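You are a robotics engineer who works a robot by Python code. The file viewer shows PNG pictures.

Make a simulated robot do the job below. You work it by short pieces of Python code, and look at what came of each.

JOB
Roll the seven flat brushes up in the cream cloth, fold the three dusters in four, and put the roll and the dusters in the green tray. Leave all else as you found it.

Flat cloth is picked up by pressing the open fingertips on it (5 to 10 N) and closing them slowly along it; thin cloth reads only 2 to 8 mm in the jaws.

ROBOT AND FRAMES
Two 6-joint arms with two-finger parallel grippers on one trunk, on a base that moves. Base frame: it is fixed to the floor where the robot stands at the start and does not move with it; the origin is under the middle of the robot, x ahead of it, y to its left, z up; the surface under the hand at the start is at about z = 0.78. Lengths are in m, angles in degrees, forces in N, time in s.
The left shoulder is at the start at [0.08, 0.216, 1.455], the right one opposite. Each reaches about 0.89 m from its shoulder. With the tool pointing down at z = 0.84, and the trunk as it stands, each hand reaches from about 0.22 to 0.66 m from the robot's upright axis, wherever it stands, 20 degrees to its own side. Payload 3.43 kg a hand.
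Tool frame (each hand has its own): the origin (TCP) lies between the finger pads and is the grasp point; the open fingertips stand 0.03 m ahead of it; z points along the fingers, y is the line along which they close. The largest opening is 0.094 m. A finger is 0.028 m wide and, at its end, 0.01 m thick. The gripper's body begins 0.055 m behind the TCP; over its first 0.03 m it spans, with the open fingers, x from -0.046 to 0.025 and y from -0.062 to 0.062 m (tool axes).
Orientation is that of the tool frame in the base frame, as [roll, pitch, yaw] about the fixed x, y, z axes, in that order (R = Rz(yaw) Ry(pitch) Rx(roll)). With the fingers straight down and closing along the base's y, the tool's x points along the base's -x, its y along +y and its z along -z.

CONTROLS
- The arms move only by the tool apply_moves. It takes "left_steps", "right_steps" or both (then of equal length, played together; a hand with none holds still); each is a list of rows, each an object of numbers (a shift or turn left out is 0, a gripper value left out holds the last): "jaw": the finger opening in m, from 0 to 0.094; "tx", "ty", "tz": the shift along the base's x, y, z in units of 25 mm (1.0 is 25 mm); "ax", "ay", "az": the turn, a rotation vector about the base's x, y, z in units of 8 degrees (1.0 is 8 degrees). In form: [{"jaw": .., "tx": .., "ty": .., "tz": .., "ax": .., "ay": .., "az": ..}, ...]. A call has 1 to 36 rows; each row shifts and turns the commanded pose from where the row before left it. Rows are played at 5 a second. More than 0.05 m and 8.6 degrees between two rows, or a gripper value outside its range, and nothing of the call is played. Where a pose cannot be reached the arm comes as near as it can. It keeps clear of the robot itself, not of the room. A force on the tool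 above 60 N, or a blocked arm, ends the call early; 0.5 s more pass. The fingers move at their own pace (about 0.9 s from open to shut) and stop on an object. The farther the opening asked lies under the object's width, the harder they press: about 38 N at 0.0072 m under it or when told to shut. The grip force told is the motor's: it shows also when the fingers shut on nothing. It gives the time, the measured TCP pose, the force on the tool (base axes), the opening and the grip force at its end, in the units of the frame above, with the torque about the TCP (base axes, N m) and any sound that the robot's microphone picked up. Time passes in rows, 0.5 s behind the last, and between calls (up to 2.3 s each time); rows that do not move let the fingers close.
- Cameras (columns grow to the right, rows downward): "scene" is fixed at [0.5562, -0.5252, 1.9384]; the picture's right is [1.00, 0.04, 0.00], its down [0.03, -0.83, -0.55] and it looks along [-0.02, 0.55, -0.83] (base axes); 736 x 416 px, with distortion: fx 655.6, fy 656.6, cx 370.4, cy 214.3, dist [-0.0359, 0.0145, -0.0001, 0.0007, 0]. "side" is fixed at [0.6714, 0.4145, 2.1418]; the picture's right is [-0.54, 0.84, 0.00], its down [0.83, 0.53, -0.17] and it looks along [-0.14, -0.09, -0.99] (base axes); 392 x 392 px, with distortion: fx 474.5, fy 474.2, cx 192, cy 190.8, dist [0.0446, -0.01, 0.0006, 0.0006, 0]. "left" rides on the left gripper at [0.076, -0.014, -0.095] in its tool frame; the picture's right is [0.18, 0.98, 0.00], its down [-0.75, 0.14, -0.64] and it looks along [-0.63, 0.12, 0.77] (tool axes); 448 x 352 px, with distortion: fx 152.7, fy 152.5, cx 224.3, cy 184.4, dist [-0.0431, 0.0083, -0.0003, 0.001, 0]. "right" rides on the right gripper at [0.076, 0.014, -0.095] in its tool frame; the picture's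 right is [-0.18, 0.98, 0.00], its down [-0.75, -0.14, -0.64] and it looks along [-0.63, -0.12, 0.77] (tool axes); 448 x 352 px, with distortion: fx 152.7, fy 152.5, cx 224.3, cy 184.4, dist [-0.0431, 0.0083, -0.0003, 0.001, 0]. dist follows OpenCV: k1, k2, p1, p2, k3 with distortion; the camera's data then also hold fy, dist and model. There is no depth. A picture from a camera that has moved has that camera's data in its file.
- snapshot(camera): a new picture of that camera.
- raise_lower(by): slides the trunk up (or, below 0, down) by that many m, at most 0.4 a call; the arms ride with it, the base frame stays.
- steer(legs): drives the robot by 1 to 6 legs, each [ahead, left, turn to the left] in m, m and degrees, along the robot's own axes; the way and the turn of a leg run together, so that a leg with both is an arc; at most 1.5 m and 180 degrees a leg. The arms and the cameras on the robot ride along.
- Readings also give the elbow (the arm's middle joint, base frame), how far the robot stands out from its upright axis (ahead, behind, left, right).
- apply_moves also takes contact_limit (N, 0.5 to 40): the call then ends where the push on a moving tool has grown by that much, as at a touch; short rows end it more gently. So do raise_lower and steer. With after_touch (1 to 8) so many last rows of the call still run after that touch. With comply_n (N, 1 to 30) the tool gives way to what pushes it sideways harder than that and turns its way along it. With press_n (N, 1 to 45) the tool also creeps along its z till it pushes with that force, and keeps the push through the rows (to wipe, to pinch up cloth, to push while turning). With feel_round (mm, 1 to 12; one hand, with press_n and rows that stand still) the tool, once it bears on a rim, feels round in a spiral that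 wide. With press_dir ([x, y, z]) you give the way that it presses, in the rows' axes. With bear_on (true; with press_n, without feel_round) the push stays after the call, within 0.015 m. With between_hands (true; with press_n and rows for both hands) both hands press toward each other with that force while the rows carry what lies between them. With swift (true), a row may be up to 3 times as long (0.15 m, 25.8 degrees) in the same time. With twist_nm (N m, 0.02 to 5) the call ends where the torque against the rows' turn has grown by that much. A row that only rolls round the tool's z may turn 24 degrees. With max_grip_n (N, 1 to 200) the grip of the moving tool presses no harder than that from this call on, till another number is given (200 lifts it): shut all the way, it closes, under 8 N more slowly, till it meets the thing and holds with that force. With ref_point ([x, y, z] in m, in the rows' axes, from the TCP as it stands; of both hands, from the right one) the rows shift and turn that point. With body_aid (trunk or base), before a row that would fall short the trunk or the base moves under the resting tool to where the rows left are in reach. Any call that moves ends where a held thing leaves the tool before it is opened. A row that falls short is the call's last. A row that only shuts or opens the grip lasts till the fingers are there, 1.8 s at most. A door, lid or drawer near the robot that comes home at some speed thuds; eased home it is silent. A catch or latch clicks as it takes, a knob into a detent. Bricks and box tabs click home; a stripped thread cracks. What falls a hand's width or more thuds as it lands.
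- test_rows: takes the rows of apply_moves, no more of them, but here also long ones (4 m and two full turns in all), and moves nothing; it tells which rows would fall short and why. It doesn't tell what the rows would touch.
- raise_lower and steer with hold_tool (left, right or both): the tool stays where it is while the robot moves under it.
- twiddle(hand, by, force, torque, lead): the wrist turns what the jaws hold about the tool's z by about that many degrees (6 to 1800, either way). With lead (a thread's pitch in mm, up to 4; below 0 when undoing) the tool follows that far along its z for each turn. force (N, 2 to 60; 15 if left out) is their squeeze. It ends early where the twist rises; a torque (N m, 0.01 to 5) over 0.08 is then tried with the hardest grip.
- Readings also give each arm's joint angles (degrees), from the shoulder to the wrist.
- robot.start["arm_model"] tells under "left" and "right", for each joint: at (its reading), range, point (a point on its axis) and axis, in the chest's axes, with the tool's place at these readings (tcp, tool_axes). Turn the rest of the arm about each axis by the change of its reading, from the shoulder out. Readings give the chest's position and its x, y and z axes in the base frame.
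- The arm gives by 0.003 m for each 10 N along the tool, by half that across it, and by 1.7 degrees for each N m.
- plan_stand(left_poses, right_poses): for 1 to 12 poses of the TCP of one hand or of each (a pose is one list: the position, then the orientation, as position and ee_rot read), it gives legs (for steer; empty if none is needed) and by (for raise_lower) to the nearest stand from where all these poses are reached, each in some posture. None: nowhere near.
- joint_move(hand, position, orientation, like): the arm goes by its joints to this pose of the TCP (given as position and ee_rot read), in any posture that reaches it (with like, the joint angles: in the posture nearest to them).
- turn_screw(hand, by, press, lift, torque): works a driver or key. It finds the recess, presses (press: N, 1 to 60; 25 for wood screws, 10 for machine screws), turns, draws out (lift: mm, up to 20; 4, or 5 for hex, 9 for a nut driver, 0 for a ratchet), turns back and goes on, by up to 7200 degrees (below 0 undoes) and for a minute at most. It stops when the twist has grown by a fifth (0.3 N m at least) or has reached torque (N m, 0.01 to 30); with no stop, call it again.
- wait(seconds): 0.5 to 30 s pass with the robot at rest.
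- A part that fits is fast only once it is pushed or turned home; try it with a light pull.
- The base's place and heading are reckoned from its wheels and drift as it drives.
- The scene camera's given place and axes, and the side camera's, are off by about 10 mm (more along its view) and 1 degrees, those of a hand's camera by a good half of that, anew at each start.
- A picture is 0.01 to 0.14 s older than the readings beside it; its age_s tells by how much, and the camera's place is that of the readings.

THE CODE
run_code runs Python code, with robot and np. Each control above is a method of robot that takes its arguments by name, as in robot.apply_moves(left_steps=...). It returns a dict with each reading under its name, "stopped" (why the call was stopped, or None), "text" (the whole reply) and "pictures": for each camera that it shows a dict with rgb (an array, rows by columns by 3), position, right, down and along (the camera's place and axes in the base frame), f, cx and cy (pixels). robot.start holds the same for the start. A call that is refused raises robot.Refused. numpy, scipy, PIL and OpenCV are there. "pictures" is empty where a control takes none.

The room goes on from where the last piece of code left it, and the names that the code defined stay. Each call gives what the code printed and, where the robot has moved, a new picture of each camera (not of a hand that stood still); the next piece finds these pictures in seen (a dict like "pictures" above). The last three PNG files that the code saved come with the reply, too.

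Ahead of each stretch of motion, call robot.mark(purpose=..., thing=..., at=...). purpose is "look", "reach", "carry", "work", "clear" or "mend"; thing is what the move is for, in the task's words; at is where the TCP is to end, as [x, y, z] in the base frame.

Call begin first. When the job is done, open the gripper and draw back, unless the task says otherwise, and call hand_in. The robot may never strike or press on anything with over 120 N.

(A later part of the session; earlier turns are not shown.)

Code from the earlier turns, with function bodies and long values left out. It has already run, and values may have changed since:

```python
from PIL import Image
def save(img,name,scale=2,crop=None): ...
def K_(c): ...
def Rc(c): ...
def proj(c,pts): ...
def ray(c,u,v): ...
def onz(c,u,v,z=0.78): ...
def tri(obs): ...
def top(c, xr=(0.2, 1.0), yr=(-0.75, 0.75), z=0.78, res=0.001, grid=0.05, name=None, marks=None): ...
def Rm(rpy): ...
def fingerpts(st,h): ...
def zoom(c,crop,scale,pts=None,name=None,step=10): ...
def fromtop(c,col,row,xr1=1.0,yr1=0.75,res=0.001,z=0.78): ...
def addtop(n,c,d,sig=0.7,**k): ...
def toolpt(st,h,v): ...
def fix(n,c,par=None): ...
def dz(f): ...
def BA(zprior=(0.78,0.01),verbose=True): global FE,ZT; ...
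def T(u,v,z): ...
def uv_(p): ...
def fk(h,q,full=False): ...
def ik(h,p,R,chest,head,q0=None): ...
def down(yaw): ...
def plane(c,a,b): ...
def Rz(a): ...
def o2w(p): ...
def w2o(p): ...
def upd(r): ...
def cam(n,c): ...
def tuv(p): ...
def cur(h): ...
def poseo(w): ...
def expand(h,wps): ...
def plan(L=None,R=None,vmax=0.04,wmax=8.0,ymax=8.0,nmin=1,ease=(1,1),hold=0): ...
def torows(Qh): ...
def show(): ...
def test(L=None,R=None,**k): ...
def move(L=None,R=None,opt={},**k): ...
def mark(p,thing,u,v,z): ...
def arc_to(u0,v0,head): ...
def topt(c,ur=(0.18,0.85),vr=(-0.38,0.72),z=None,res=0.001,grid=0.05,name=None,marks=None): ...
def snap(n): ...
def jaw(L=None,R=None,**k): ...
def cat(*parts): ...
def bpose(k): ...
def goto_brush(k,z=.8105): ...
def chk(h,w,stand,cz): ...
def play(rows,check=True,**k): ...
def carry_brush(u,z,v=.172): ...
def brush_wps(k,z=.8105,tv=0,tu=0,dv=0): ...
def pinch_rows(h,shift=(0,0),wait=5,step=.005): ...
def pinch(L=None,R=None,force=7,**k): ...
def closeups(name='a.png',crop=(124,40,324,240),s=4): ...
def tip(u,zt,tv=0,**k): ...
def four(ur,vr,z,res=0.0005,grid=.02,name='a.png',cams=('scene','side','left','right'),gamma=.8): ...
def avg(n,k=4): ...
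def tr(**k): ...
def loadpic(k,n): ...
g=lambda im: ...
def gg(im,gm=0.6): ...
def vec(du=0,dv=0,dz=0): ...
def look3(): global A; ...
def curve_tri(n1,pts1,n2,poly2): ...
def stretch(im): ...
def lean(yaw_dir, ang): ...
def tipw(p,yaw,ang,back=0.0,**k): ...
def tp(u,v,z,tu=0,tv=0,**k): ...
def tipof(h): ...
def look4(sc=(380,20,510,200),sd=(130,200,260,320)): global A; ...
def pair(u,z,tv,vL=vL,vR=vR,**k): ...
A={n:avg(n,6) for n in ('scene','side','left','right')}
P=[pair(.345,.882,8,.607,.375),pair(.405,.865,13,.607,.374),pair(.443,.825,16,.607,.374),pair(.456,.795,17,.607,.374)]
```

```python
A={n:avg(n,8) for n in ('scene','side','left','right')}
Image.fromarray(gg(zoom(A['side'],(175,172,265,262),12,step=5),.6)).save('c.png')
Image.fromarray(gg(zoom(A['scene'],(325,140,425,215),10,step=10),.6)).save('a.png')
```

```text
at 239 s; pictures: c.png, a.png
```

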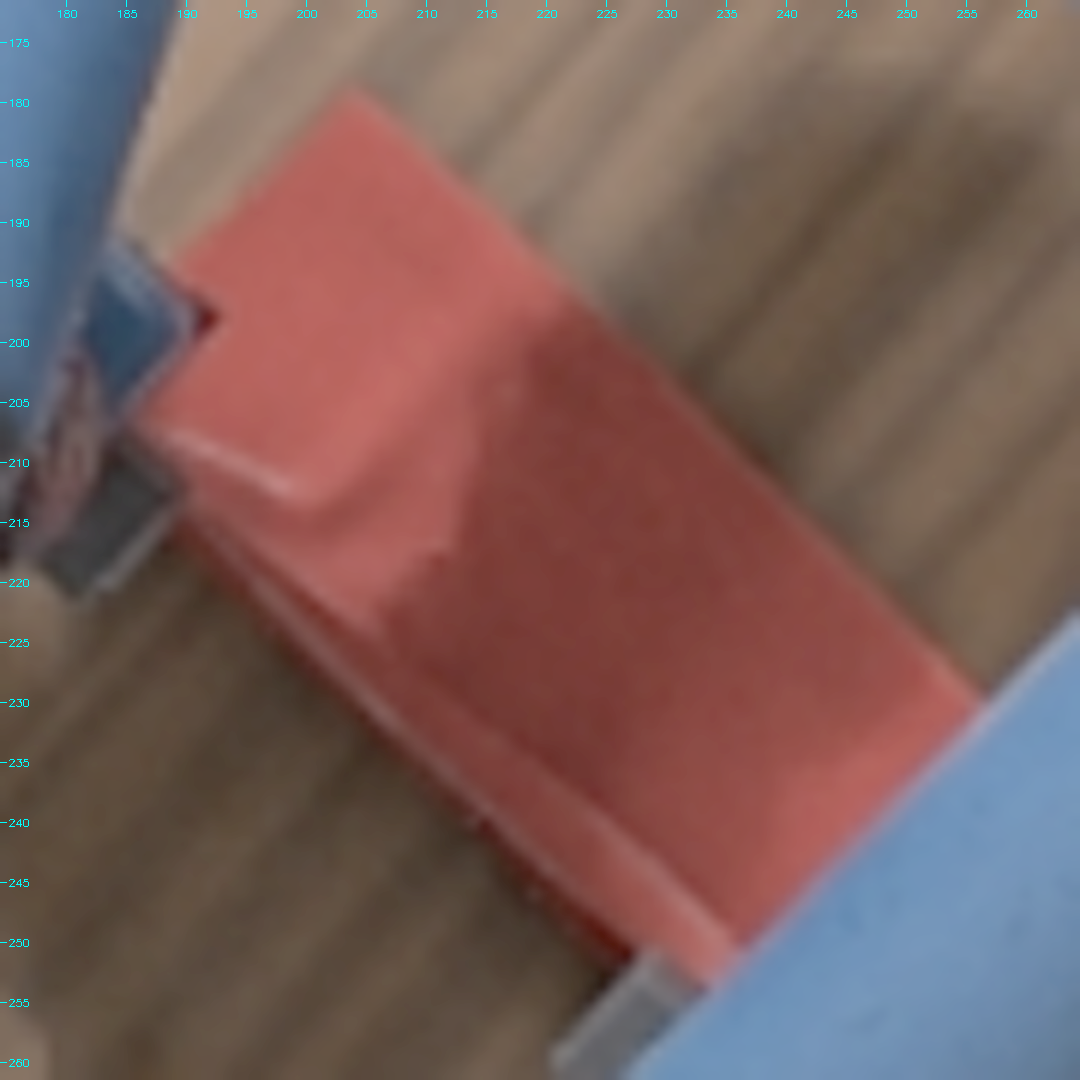

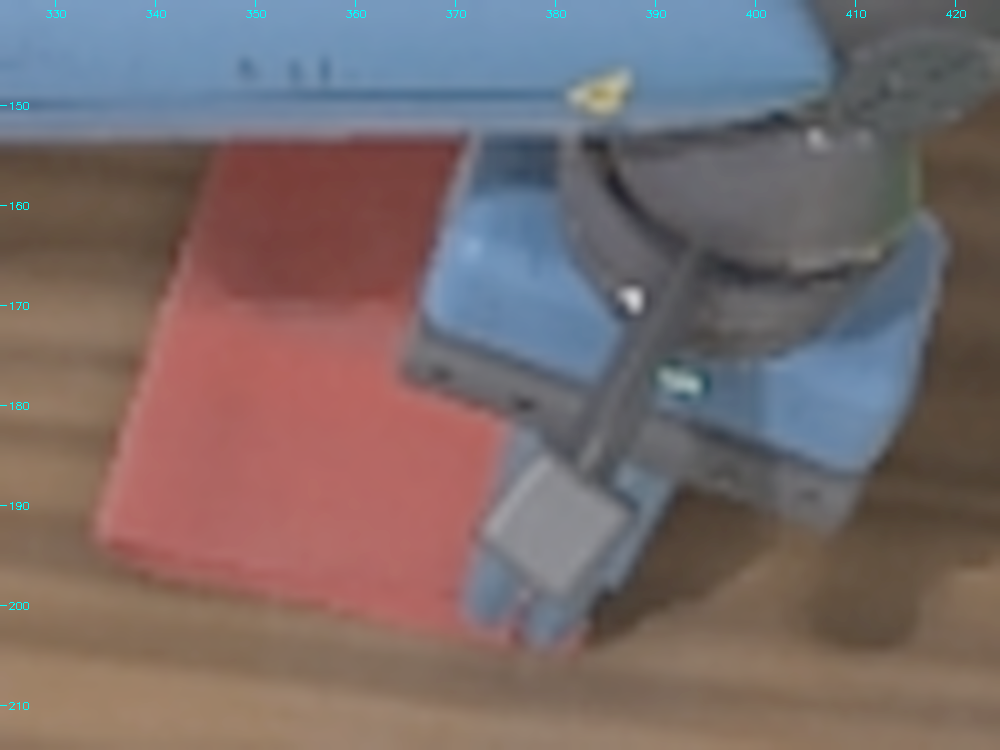

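```python
mark('clear','red duster',0.45,0.607,0.83)
L=[tp(.451,.607,.795,0,17,jaw=0.0),tp(.451,.607,.796,0,17,jaw=0.03),tp(.45,.607,.803,0,9,jaw=0.055)]
R=[tp(.446,.374,.795,0,17,jaw=0.0),tp(.446,.374,.796,0,17,jaw=0.03),tp(.445,.374,.803,0,9,jaw=0.055)]
rows,Q=plan(L[:1],R[:1],vmax=0.02)
for h in rows: rows[h]+=[{'jaw':0.03},{'jaw':0.03}]
play(rows)
move(L[2:],R[2:],vmax=0.02); show()
A={n:avg(n,4) for n in ('scene','side','left','right')}
Image.fromarray(gg(zoom(A['side'],(175,172,265,262),12,step=5),.6)).save('c.png')
closeups('b.png',crop=(124,90,324,240),s=4)
```

```text
left uvz [0.4551 0.6066 0.8325] ori [89.8  0.2  9.2] gap 0.0547 grip 0.0 F [-0.4, -1.3, 0.4] q [-17, 22, 0, 53, 0, -84, -89]
right uvz [0.4496 0.3736 0.8321] ori [270.4   0.3   9.2] gap 0.0547 grip 0.1 F [1.0, 0.2, 1.2] q [-11, 6, 0, 75, 4, -89, -64]
chest z 1.4794 t 241.5 stopped None
at 242 s; pictures: scene, right, left, side, c.png, b.png
```

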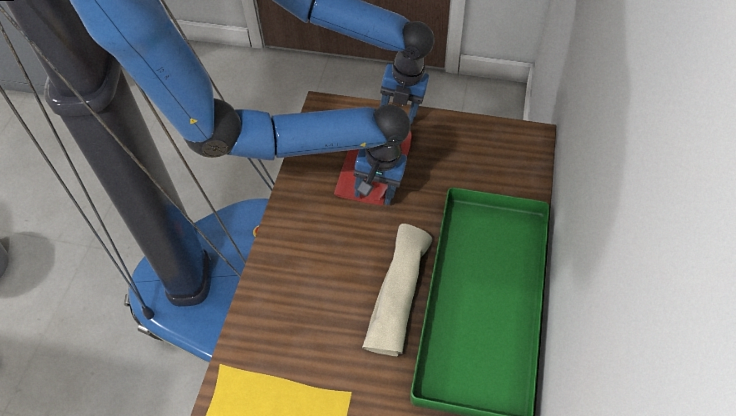

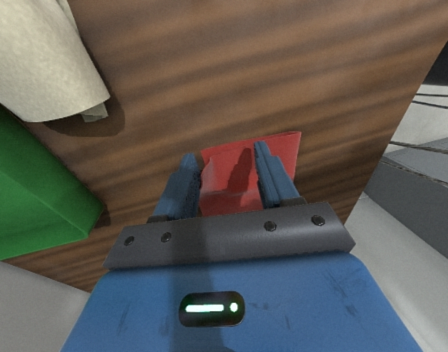

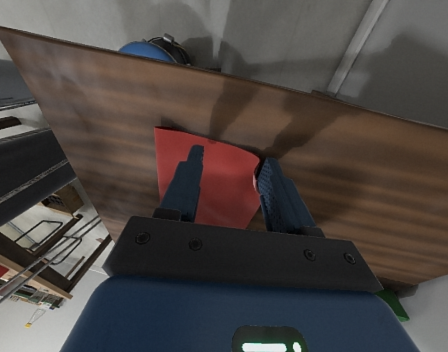

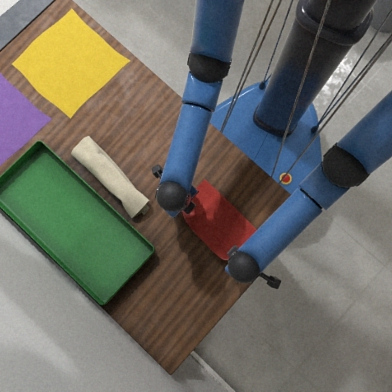

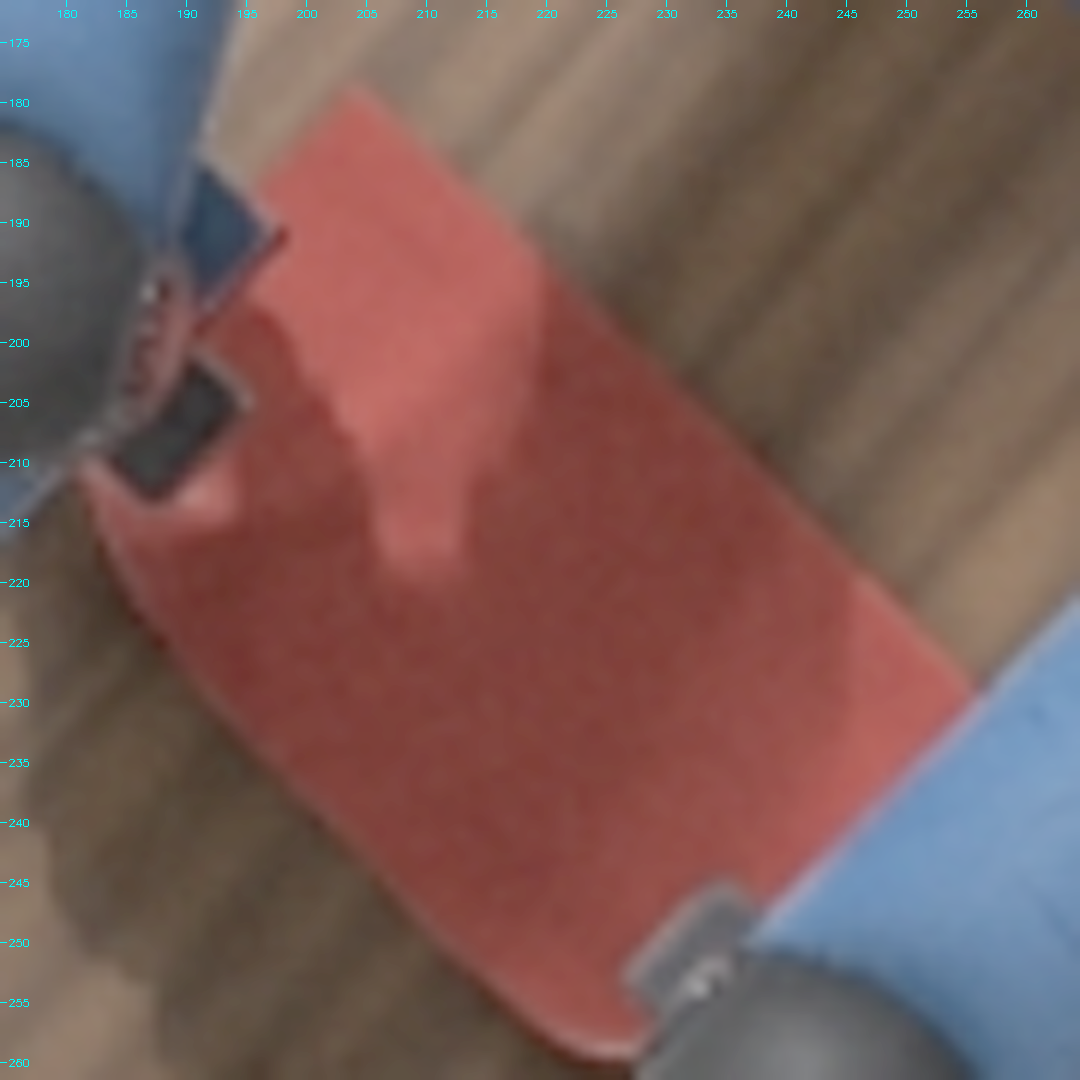

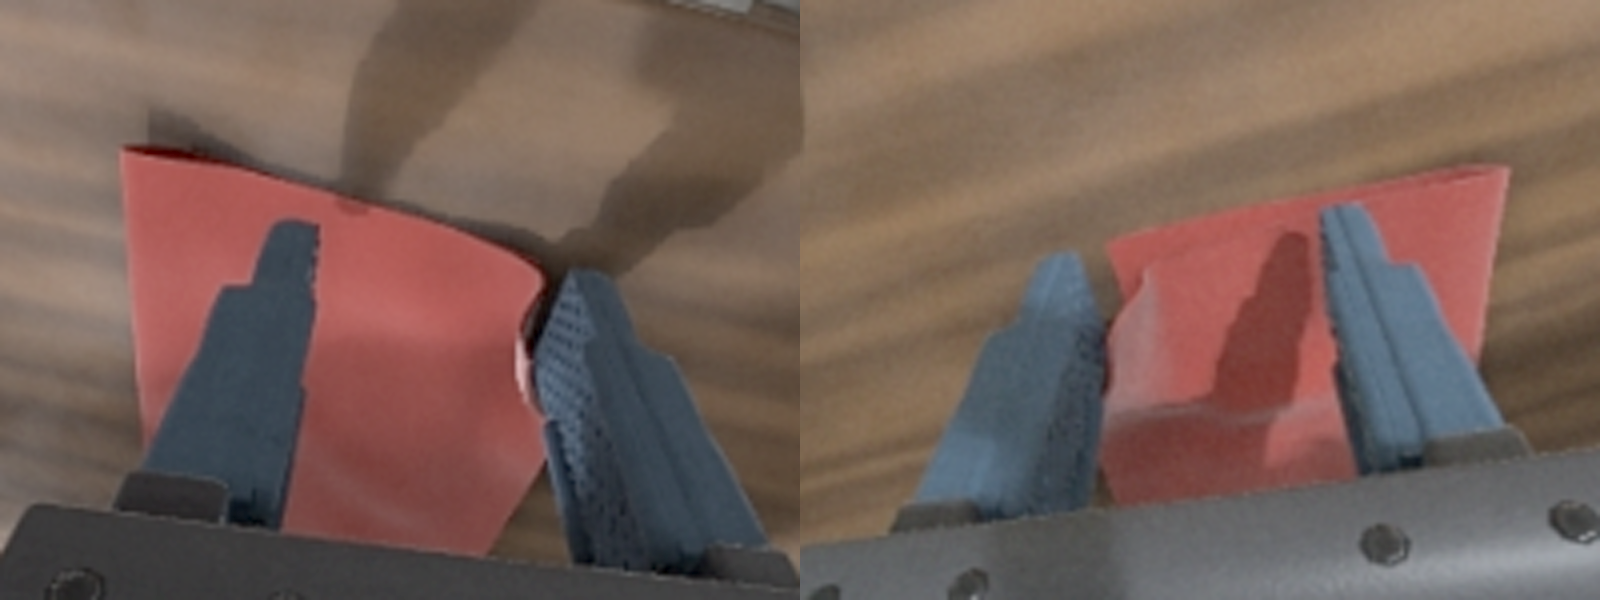

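```python
mark('reach','red duster',0.425,0.49,0.86)
L=[dict(u=0.462,z=0.865,tv=6),dict(u=0.44,v=0.635,z=0.91,tv=0),dict(u=0.41,v=0.66,z=0.95,tv=0,jaw=0.04)]
R=[dict(u=0.456,z=0.865,tv=6,yaw=262),dict(u=0.44,v=0.43,z=0.88,tv=0,yaw=225),dict(u=0.425,v=0.49,z=0.865,tv=0,yaw=180,jaw=0.042)]
move(L,R); show()
four((0.30,0.54),(0.33,0.66),ZT+0.008,res=0.0005,grid=.02,name='a.png')
closeups('b.png',crop=(104,60,344,260),s=3)
```

```text
left uvz [0.4104 0.6605 0.9505] ori [89.8  0.1 -0.1] gap 0.0414 grip 0.0 F [0.8, -1.0, -0.4] q [-9, 5, 0, 97, 0, -103, -97]
right uvz [0.4252 0.4905 0.8652] ori [179.8   0.    0.2] gap 0.0426 grip 0.1 F [1.7, -1.4, 1.2] q [-30, 9, 0, 78, 0, -87, 46]
chest z 1.4794 t 244.6 stopped None
at 245 s; pictures: scene, right, left, side, a.png, b.png
```

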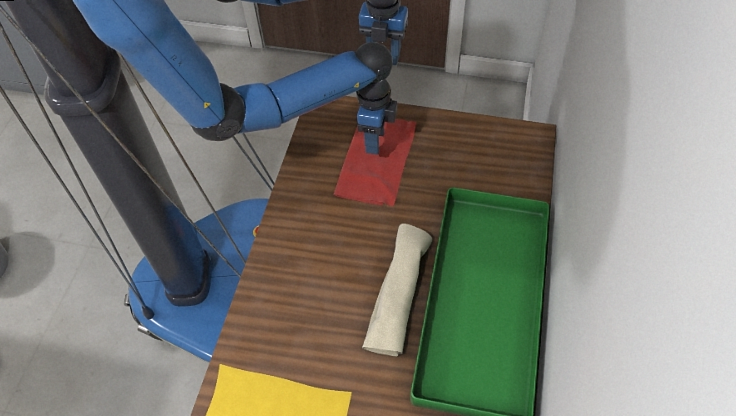

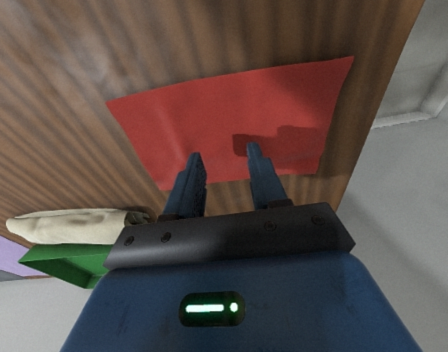

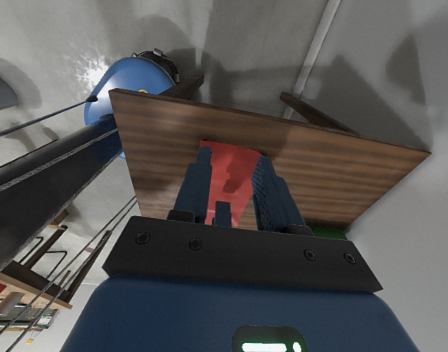

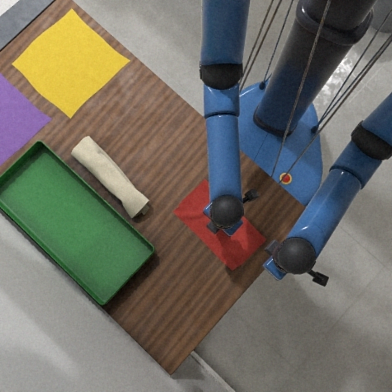

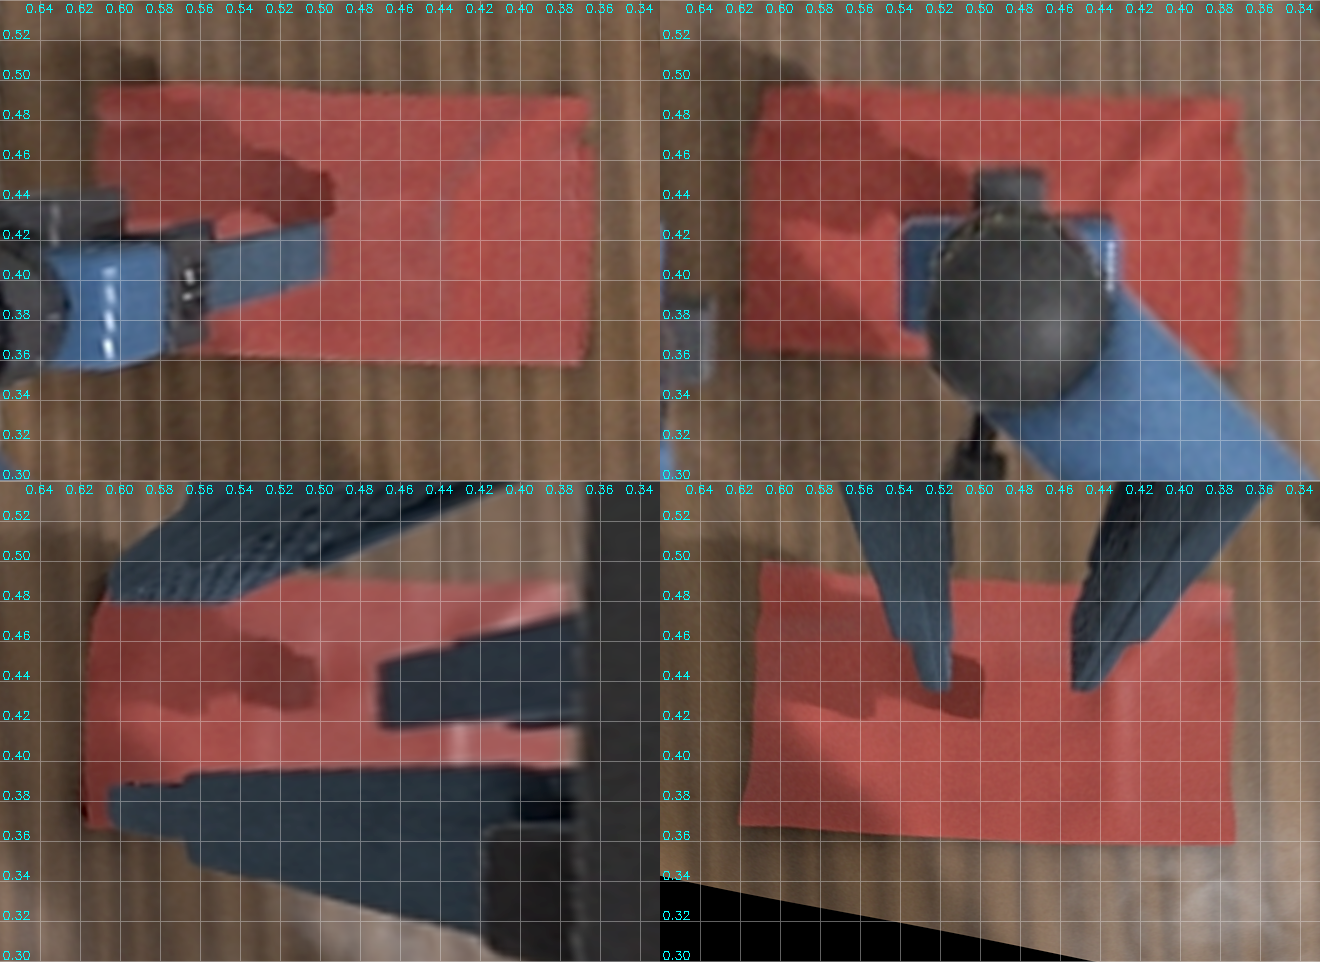

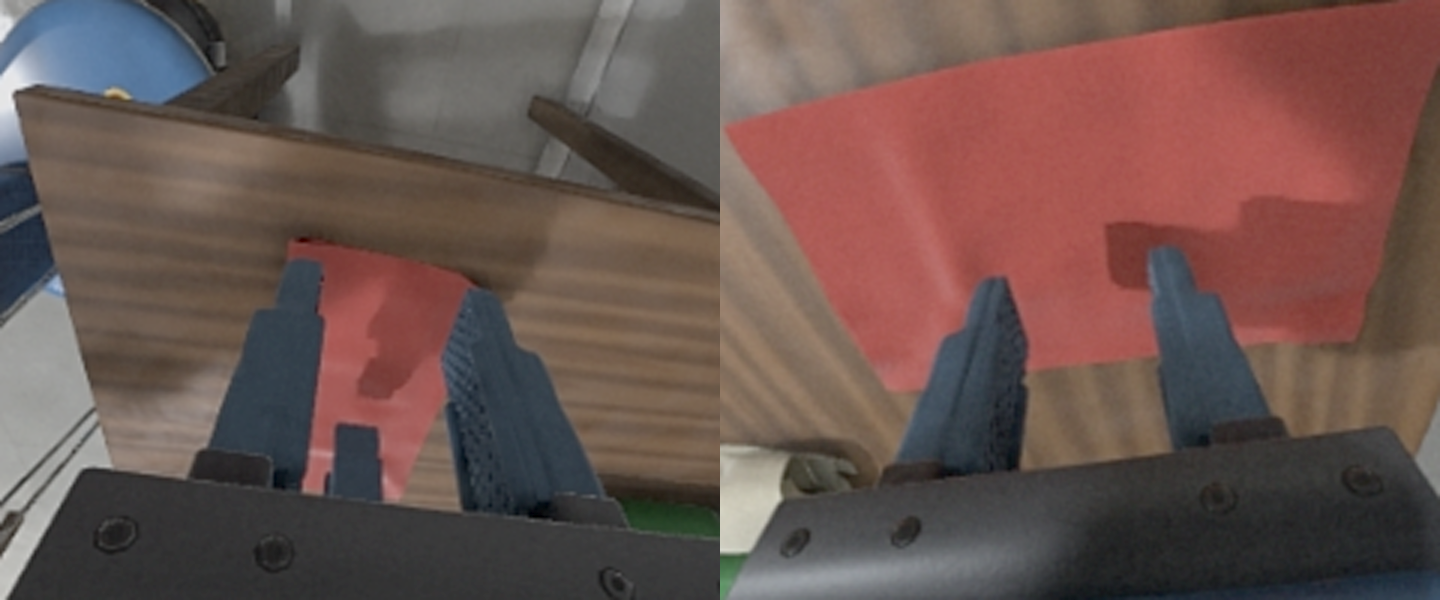

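```python
mark('mend','red duster',0.488,0.588,0.818)
L=[dict(u=0.465,v=0.615,z=0.885,yaw=150,jaw=0.034),dict(u=0.488,v=0.587,z=0.84,yaw=180,jaw=0.032),dict(z=0.817)]
R=[dict(u=0.465,v=0.42,z=0.865,yaw=180,jaw=0.034),dict(u=0.482,v=0.398,z=0.84,yaw=180,jaw=0.032),dict(z=0.817)]
move(L,R); show()
four((0.40,0.54),(0.33,0.66),ZT+0.004,res=0.0005,grid=.02,name='a.png')
closeups('b.png',crop=(124,90,324,240),s=4)
```

```text
left uvz [0.4871 0.5867 0.8171] ori [180.1   0.   -0.2] gap 0.0323 grip 0.0 F [0.2, -1.3, 0.3] q [-19, 23, 0, 48, 0, -71, 4]
right uvz [0.481  0.3975 0.8176] ori [179.9   0.3  -0.1] gap 0.0304 grip 0.0 F [1.2, -0.2, 1.3] q [-14, 8, 0, 69, 0, -78, 30]
chest z 1.4794 t 248.2 stopped None
at 248 s; pictures: scene, right, left, side, a.png, b.png
```

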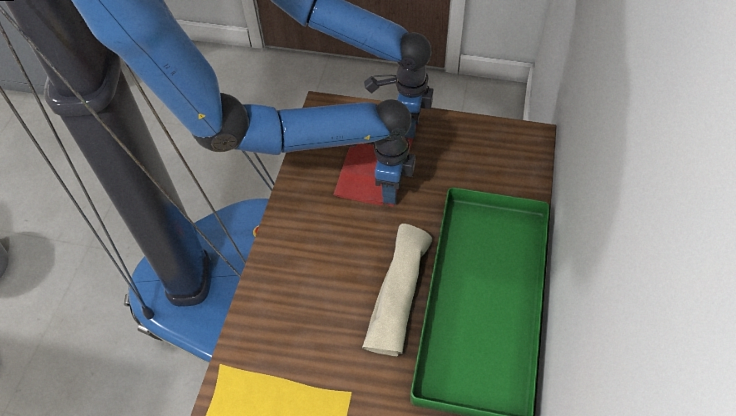

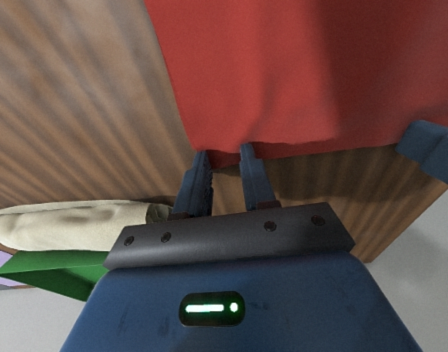

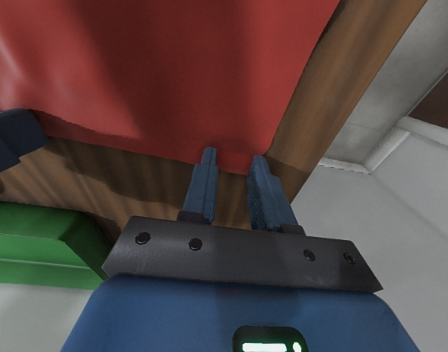

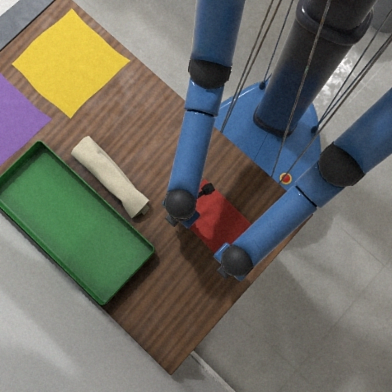

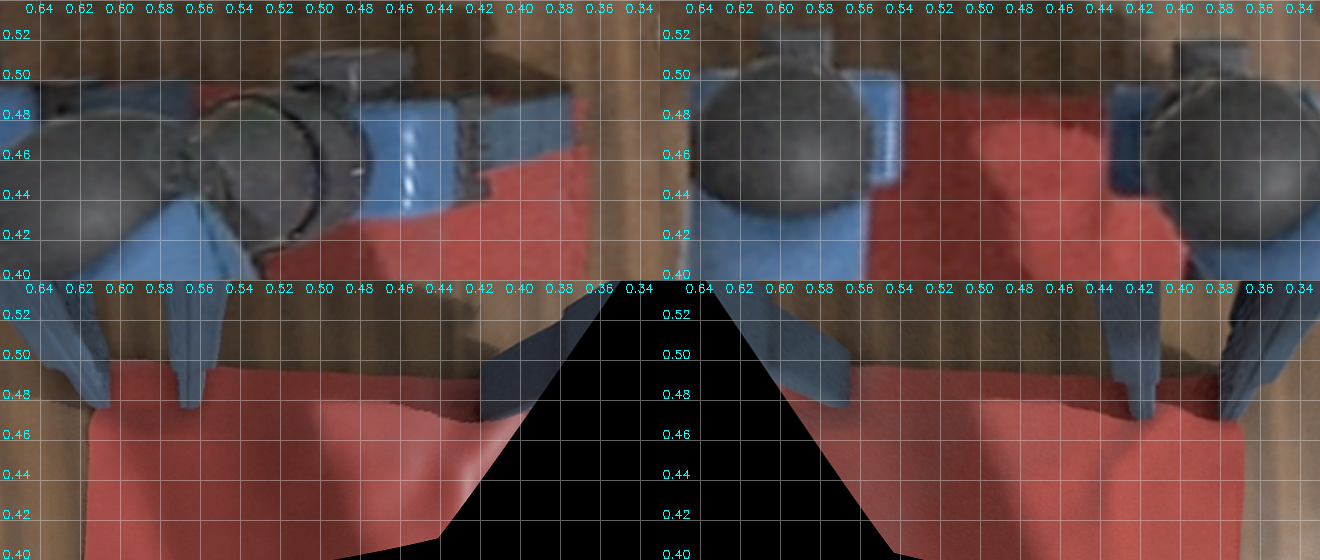

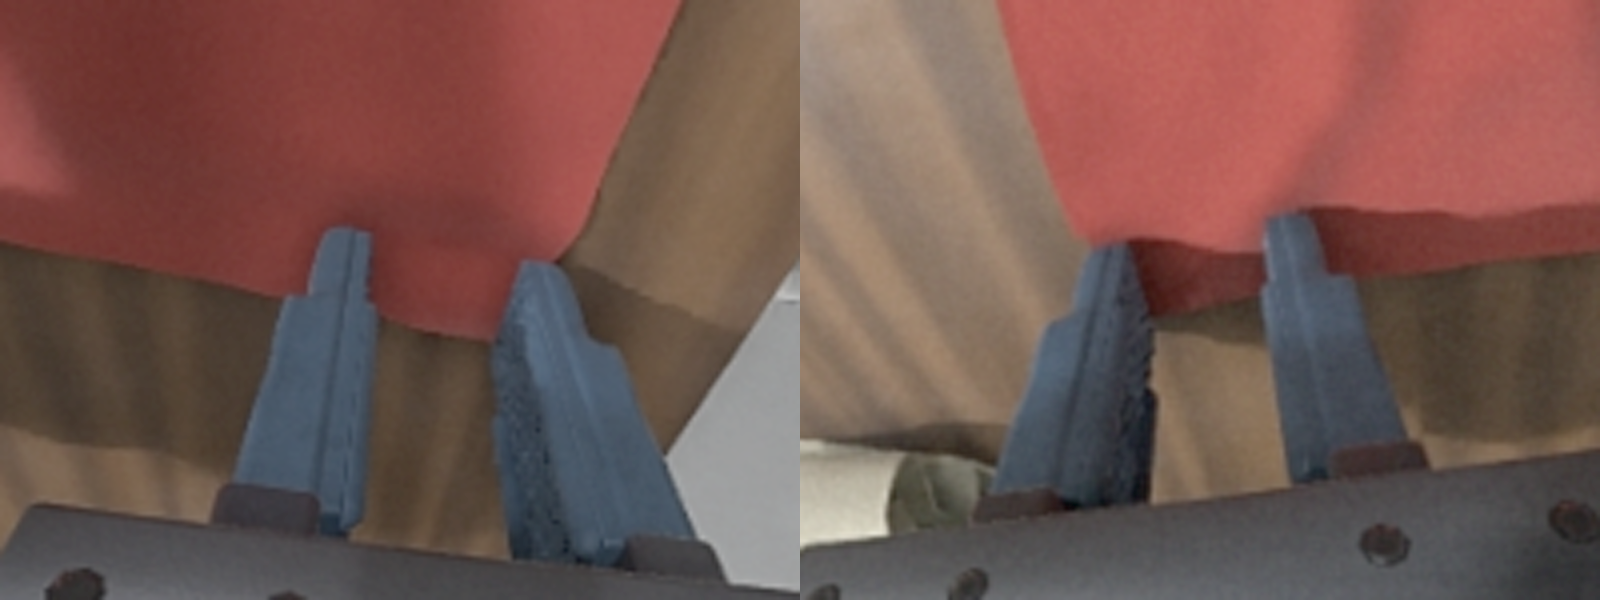

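```python
pinch((0,0),(0,0),force=8,wait=4); show()
closeups('b.png',crop=(124,60,324,240),s=4)
```

```text
left uvz [0.4881 0.5839 0.812 ] ori [180.   -0.4  -0.2] gap 0.0046 grip 7.0 F [-2.2, -8.2, 8.0] q [-20, 24, 0, 45, 0, -69, 3]
right uvz [0.482  0.4013 0.8119] ori [179.8   1.   -0. ] gap 0.0023 grip 38.3 F [1.2, 8.4, 7.8] q [-14, 9, 0, 67, 1, -76, 30]
chest z 1.4794 t 257.8 stopped None
at 258 s; pictures: scene, right, left, side, b.png
```

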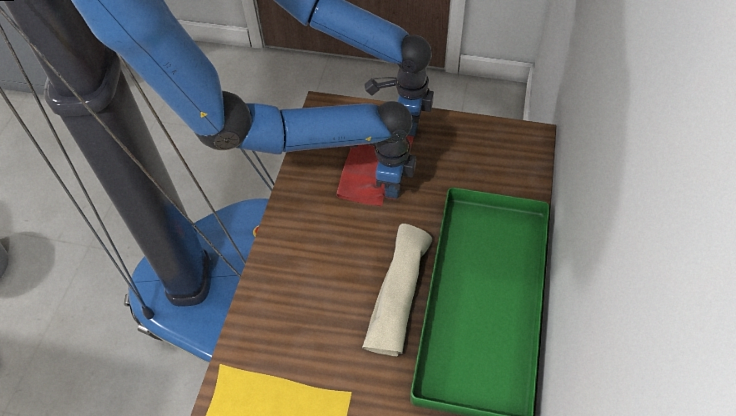

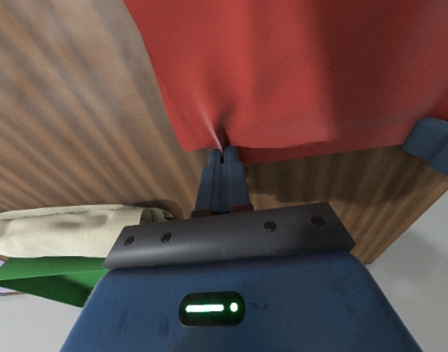

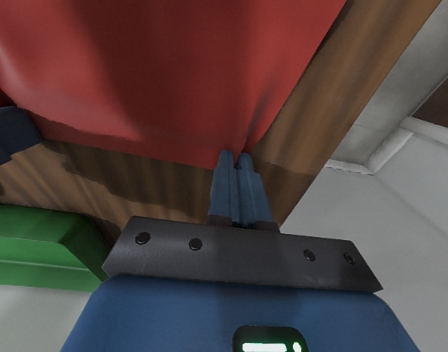

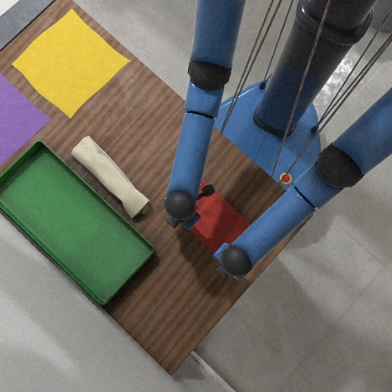

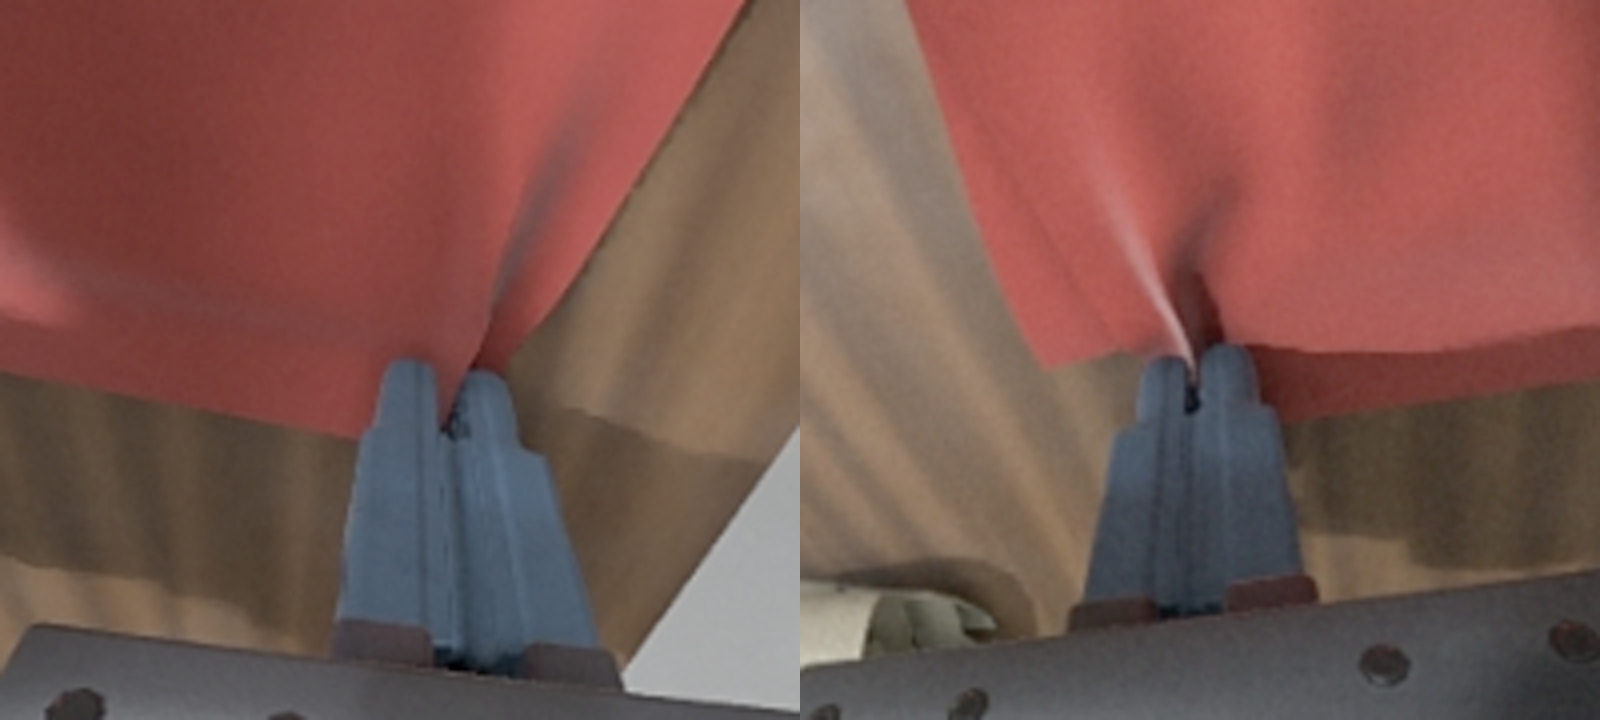

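```python
mark('mend','red duster',0.36,0.58,0.90)
def pr(uL,uR,z,tv,vL=0.578,vR=0.407): return tp(uL,vL,z,0,tv),tp(uR,vR,z,0,tv)
P=[pr(.482,.476,.80,-3),pr(.462,.456,.835,-12),pr(.418,.412,.868,-20),pr(.362,.356,.876,-25)]
move([p[0] for p in P],[p[1] for p in P],vmax=0.022); show()
four((0.28,0.54),(0.32,0.68),ZT+0.003,res=0.0005,grid=.02,name='a.png')
```

```text
left uvz [0.3486 0.5808 0.9006] ori [180.2   0.4 -24.7] gap 0.0023 grip 37.7 F [0.6, -1.4, 0.4] q [-24, -18, 0, 108, -4, -66, 9]
right uvz [0.3429 0.4039 0.8985] ori [179.8  -0.8 -25.1] gap 0.0023 grip 38.4 F [1.9, 1.1, 0.2] q [-45, -19, 0, 108, -23, -78, 64]
chest z 1.4794 t 260.3 stopped None
at 260 s; pictures: scene, right, left, side, a.png
```

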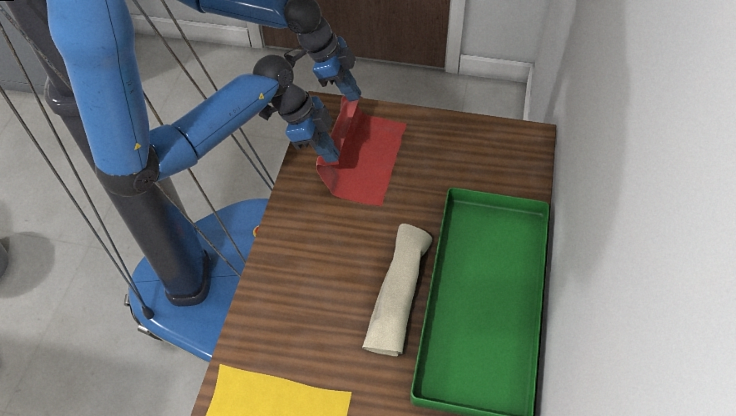

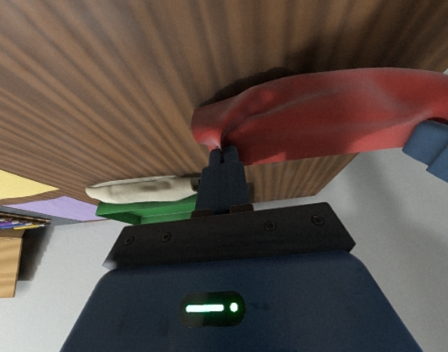

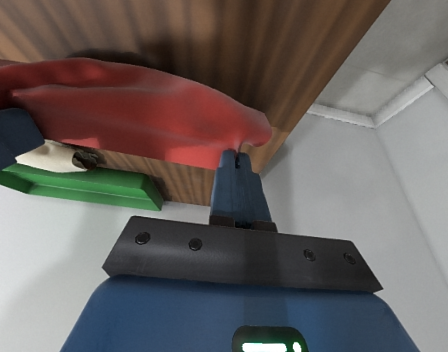

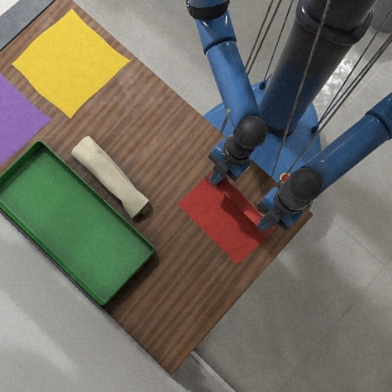

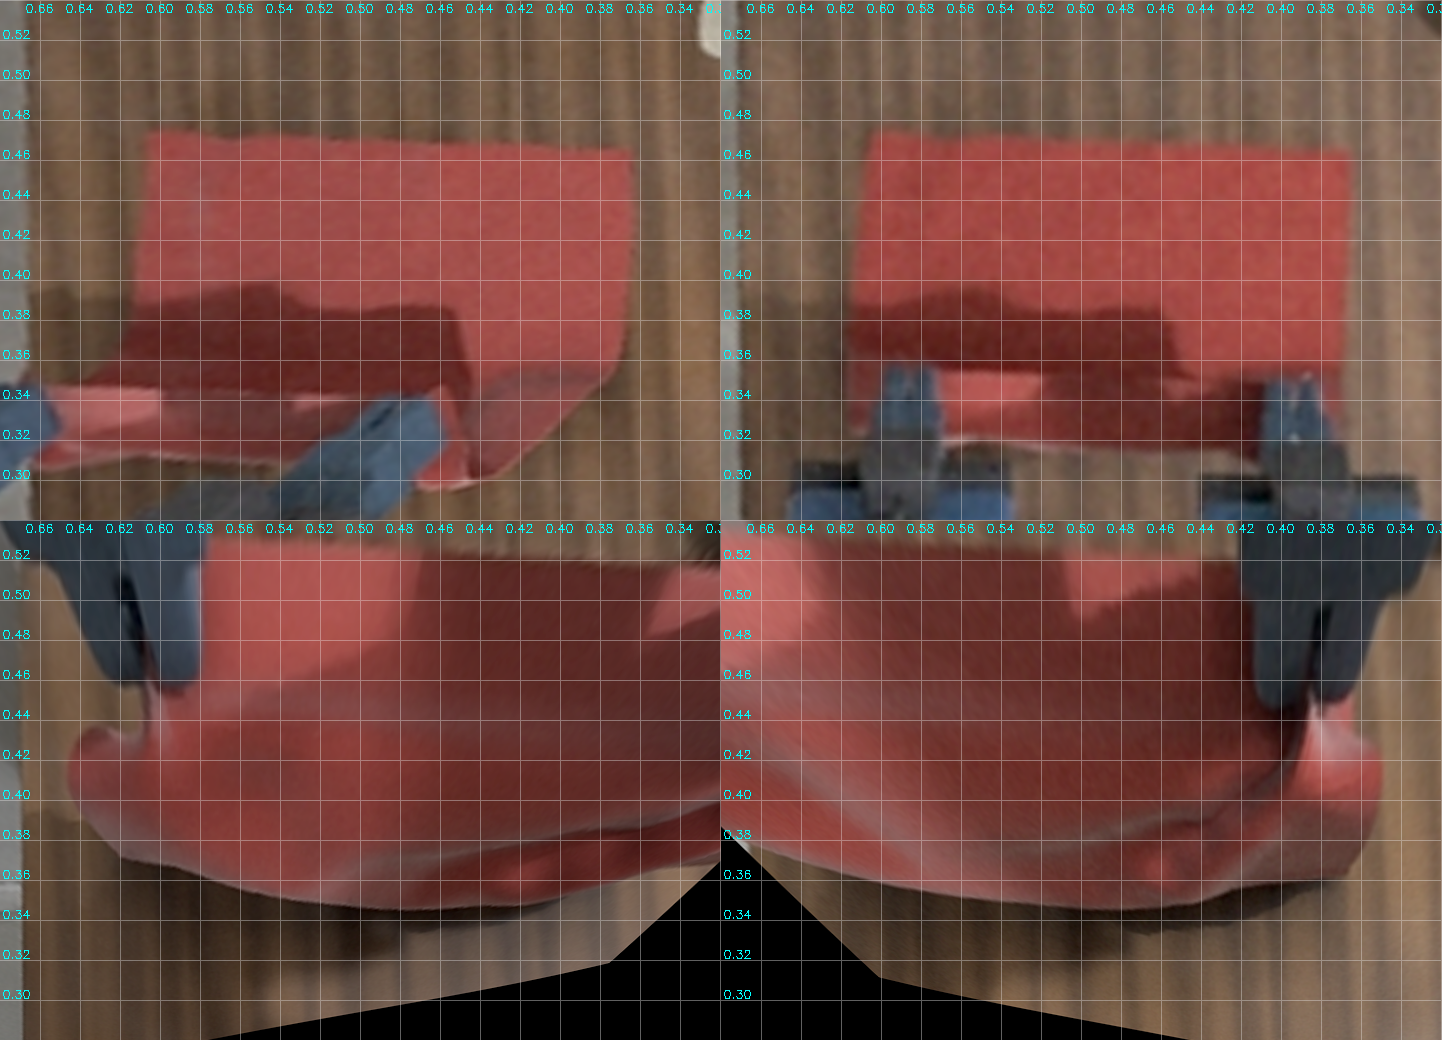

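```python
mark('work','red duster',0.462,0.581,0.82)
P=[pr(.395,.388,.853,-18,.581,.404),pr(.437,.429,.82,-7,.58,.403),pr(.461,.453,.792,0,.579,.402)]
move([p[0] for p in P],[p[1] for p in P],vmax=0.022); show()
four((0.30,0.52),(0.32,0.68),ZT+0.008,res=0.0005,grid=.02,name='a.png')
```

```text
left uvz [0.4607 0.5794 0.8212] ori [180.1   0.2  -0.2] gap 0.0023 grip 38.1 F [-1.5, -3.4, 0.1] q [-21, 17, 0, 58, 0, -75, 5]
right uvz [0.4527 0.4021 0.8224] ori [179.9  -0.1  -0.2] gap 0.0023 grip 38.0 F [1.8, 2.1, 0.4] q [-17, 4, 0, 75, 0, -80, 33]
chest z 1.4794 t 262.7 stopped None
at 263 s; pictures: scene, right, left, side, a.png
```

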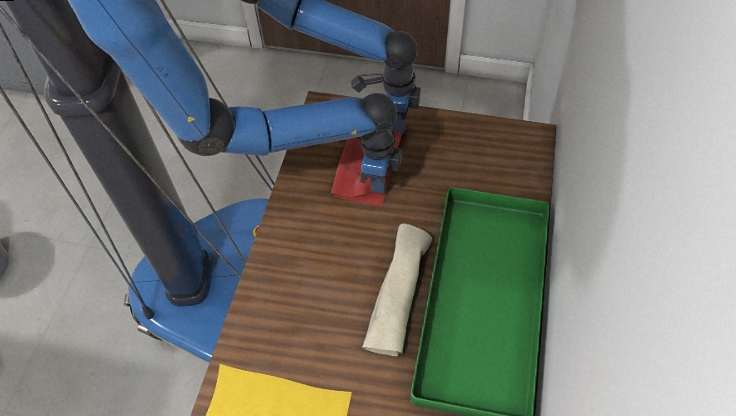

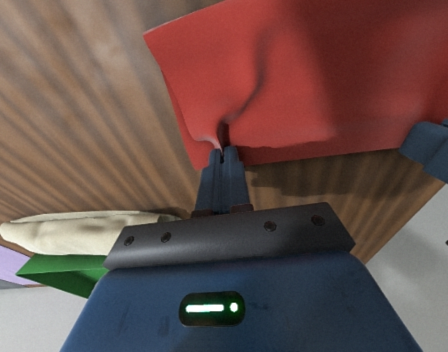

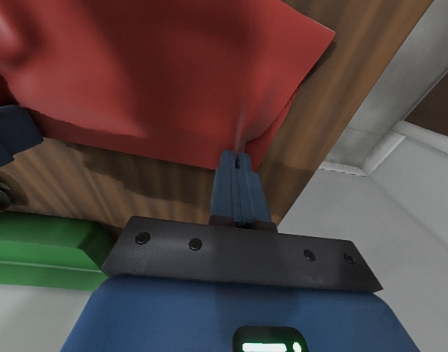

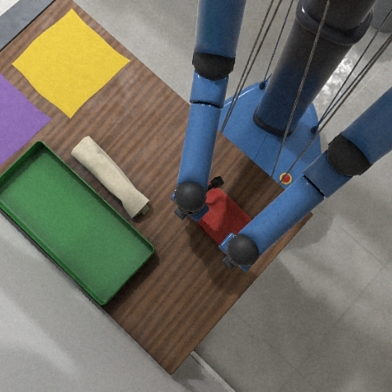

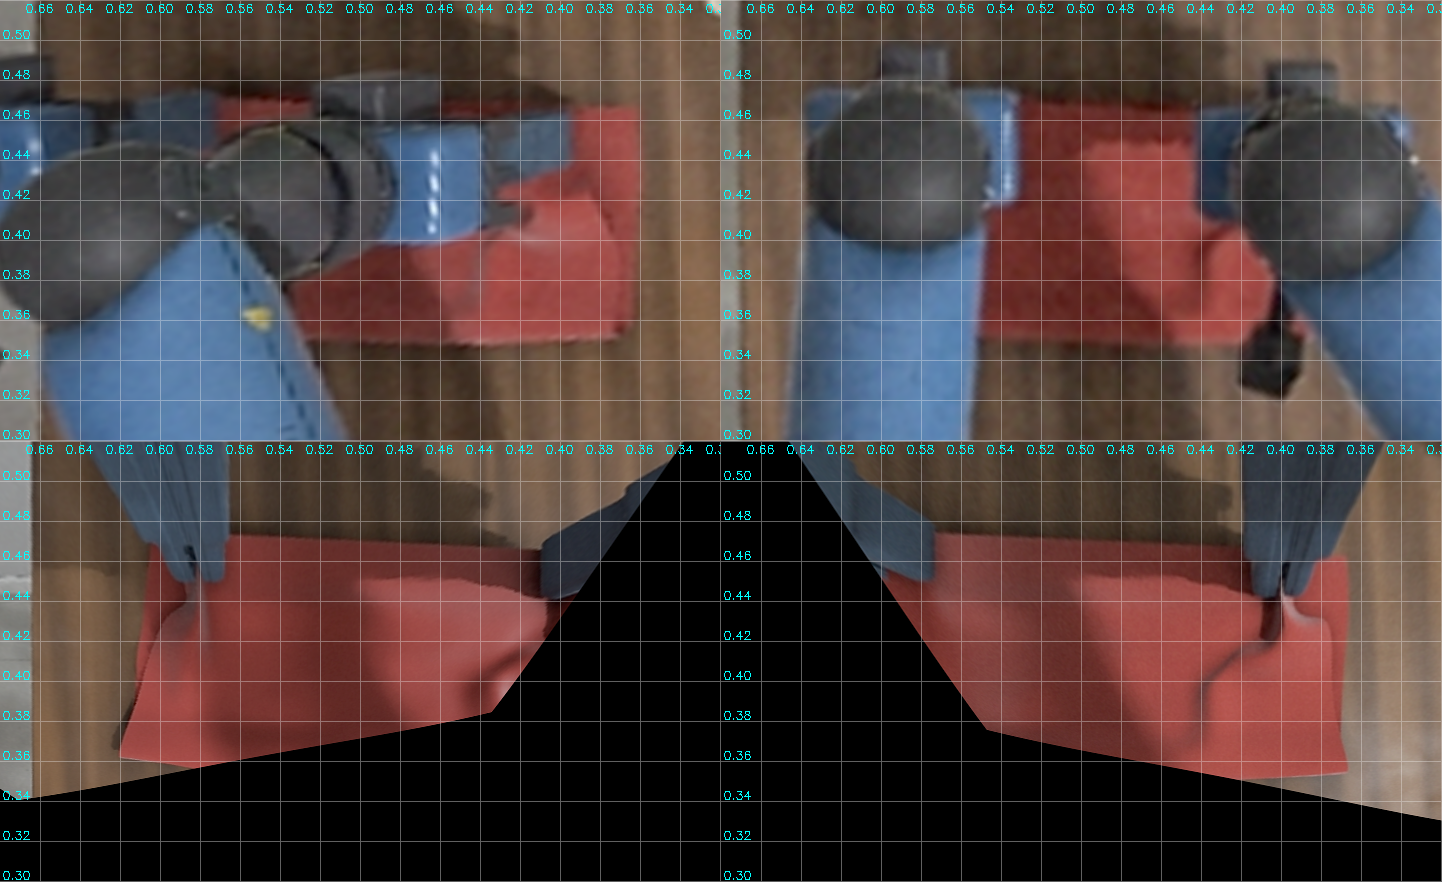

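```python
mark('clear','red duster',0.46,0.58,0.86)
play({h:[{'jaw':0.02},{'jaw':0.036},{'jaw':0.036}] for h in('left','right')})
mark('reach','red duster',0.412,0.488,0.85)
L=[dict(z=0.855,v=0.583),dict(u=0.44,v=0.63,z=0.90),dict(u=0.41,v=0.68,z=0.94,jaw=0.036)]
R=[dict(z=0.855,v=0.403),dict(u=0.432,v=0.445,z=0.865),dict(u=0.412,v=0.488,z=0.85,yaw=181,jaw=0.044)]
move(L,R); show()
four((0.30,0.52),(0.33,0.66),ZT+0.008,res=0.0005,grid=.02,name='a.png')
closeups('b.png',crop=(64,20,384,240),s=2)
```

```text
left uvz [0.4102 0.6801 0.94  ] ori [180.1   0.1  -0.2] gap 0.0361 grip 0.1 F [0.0, -2.2, -0.6] q [-6, 6, 0, 95, 0, -100, -10]
right uvz [0.4125 0.489  0.8499] ori [180.7  -0.1   0.1] gap 0.0441 grip 0.1 F [2.0, -0.6, 1.6] q [-31, 8, 0, 76, 0, -84, 46]
chest z 1.4794 t 265.7 stopped None
at 266 s; pictures: scene, right, left, side, a.png, b.png
```

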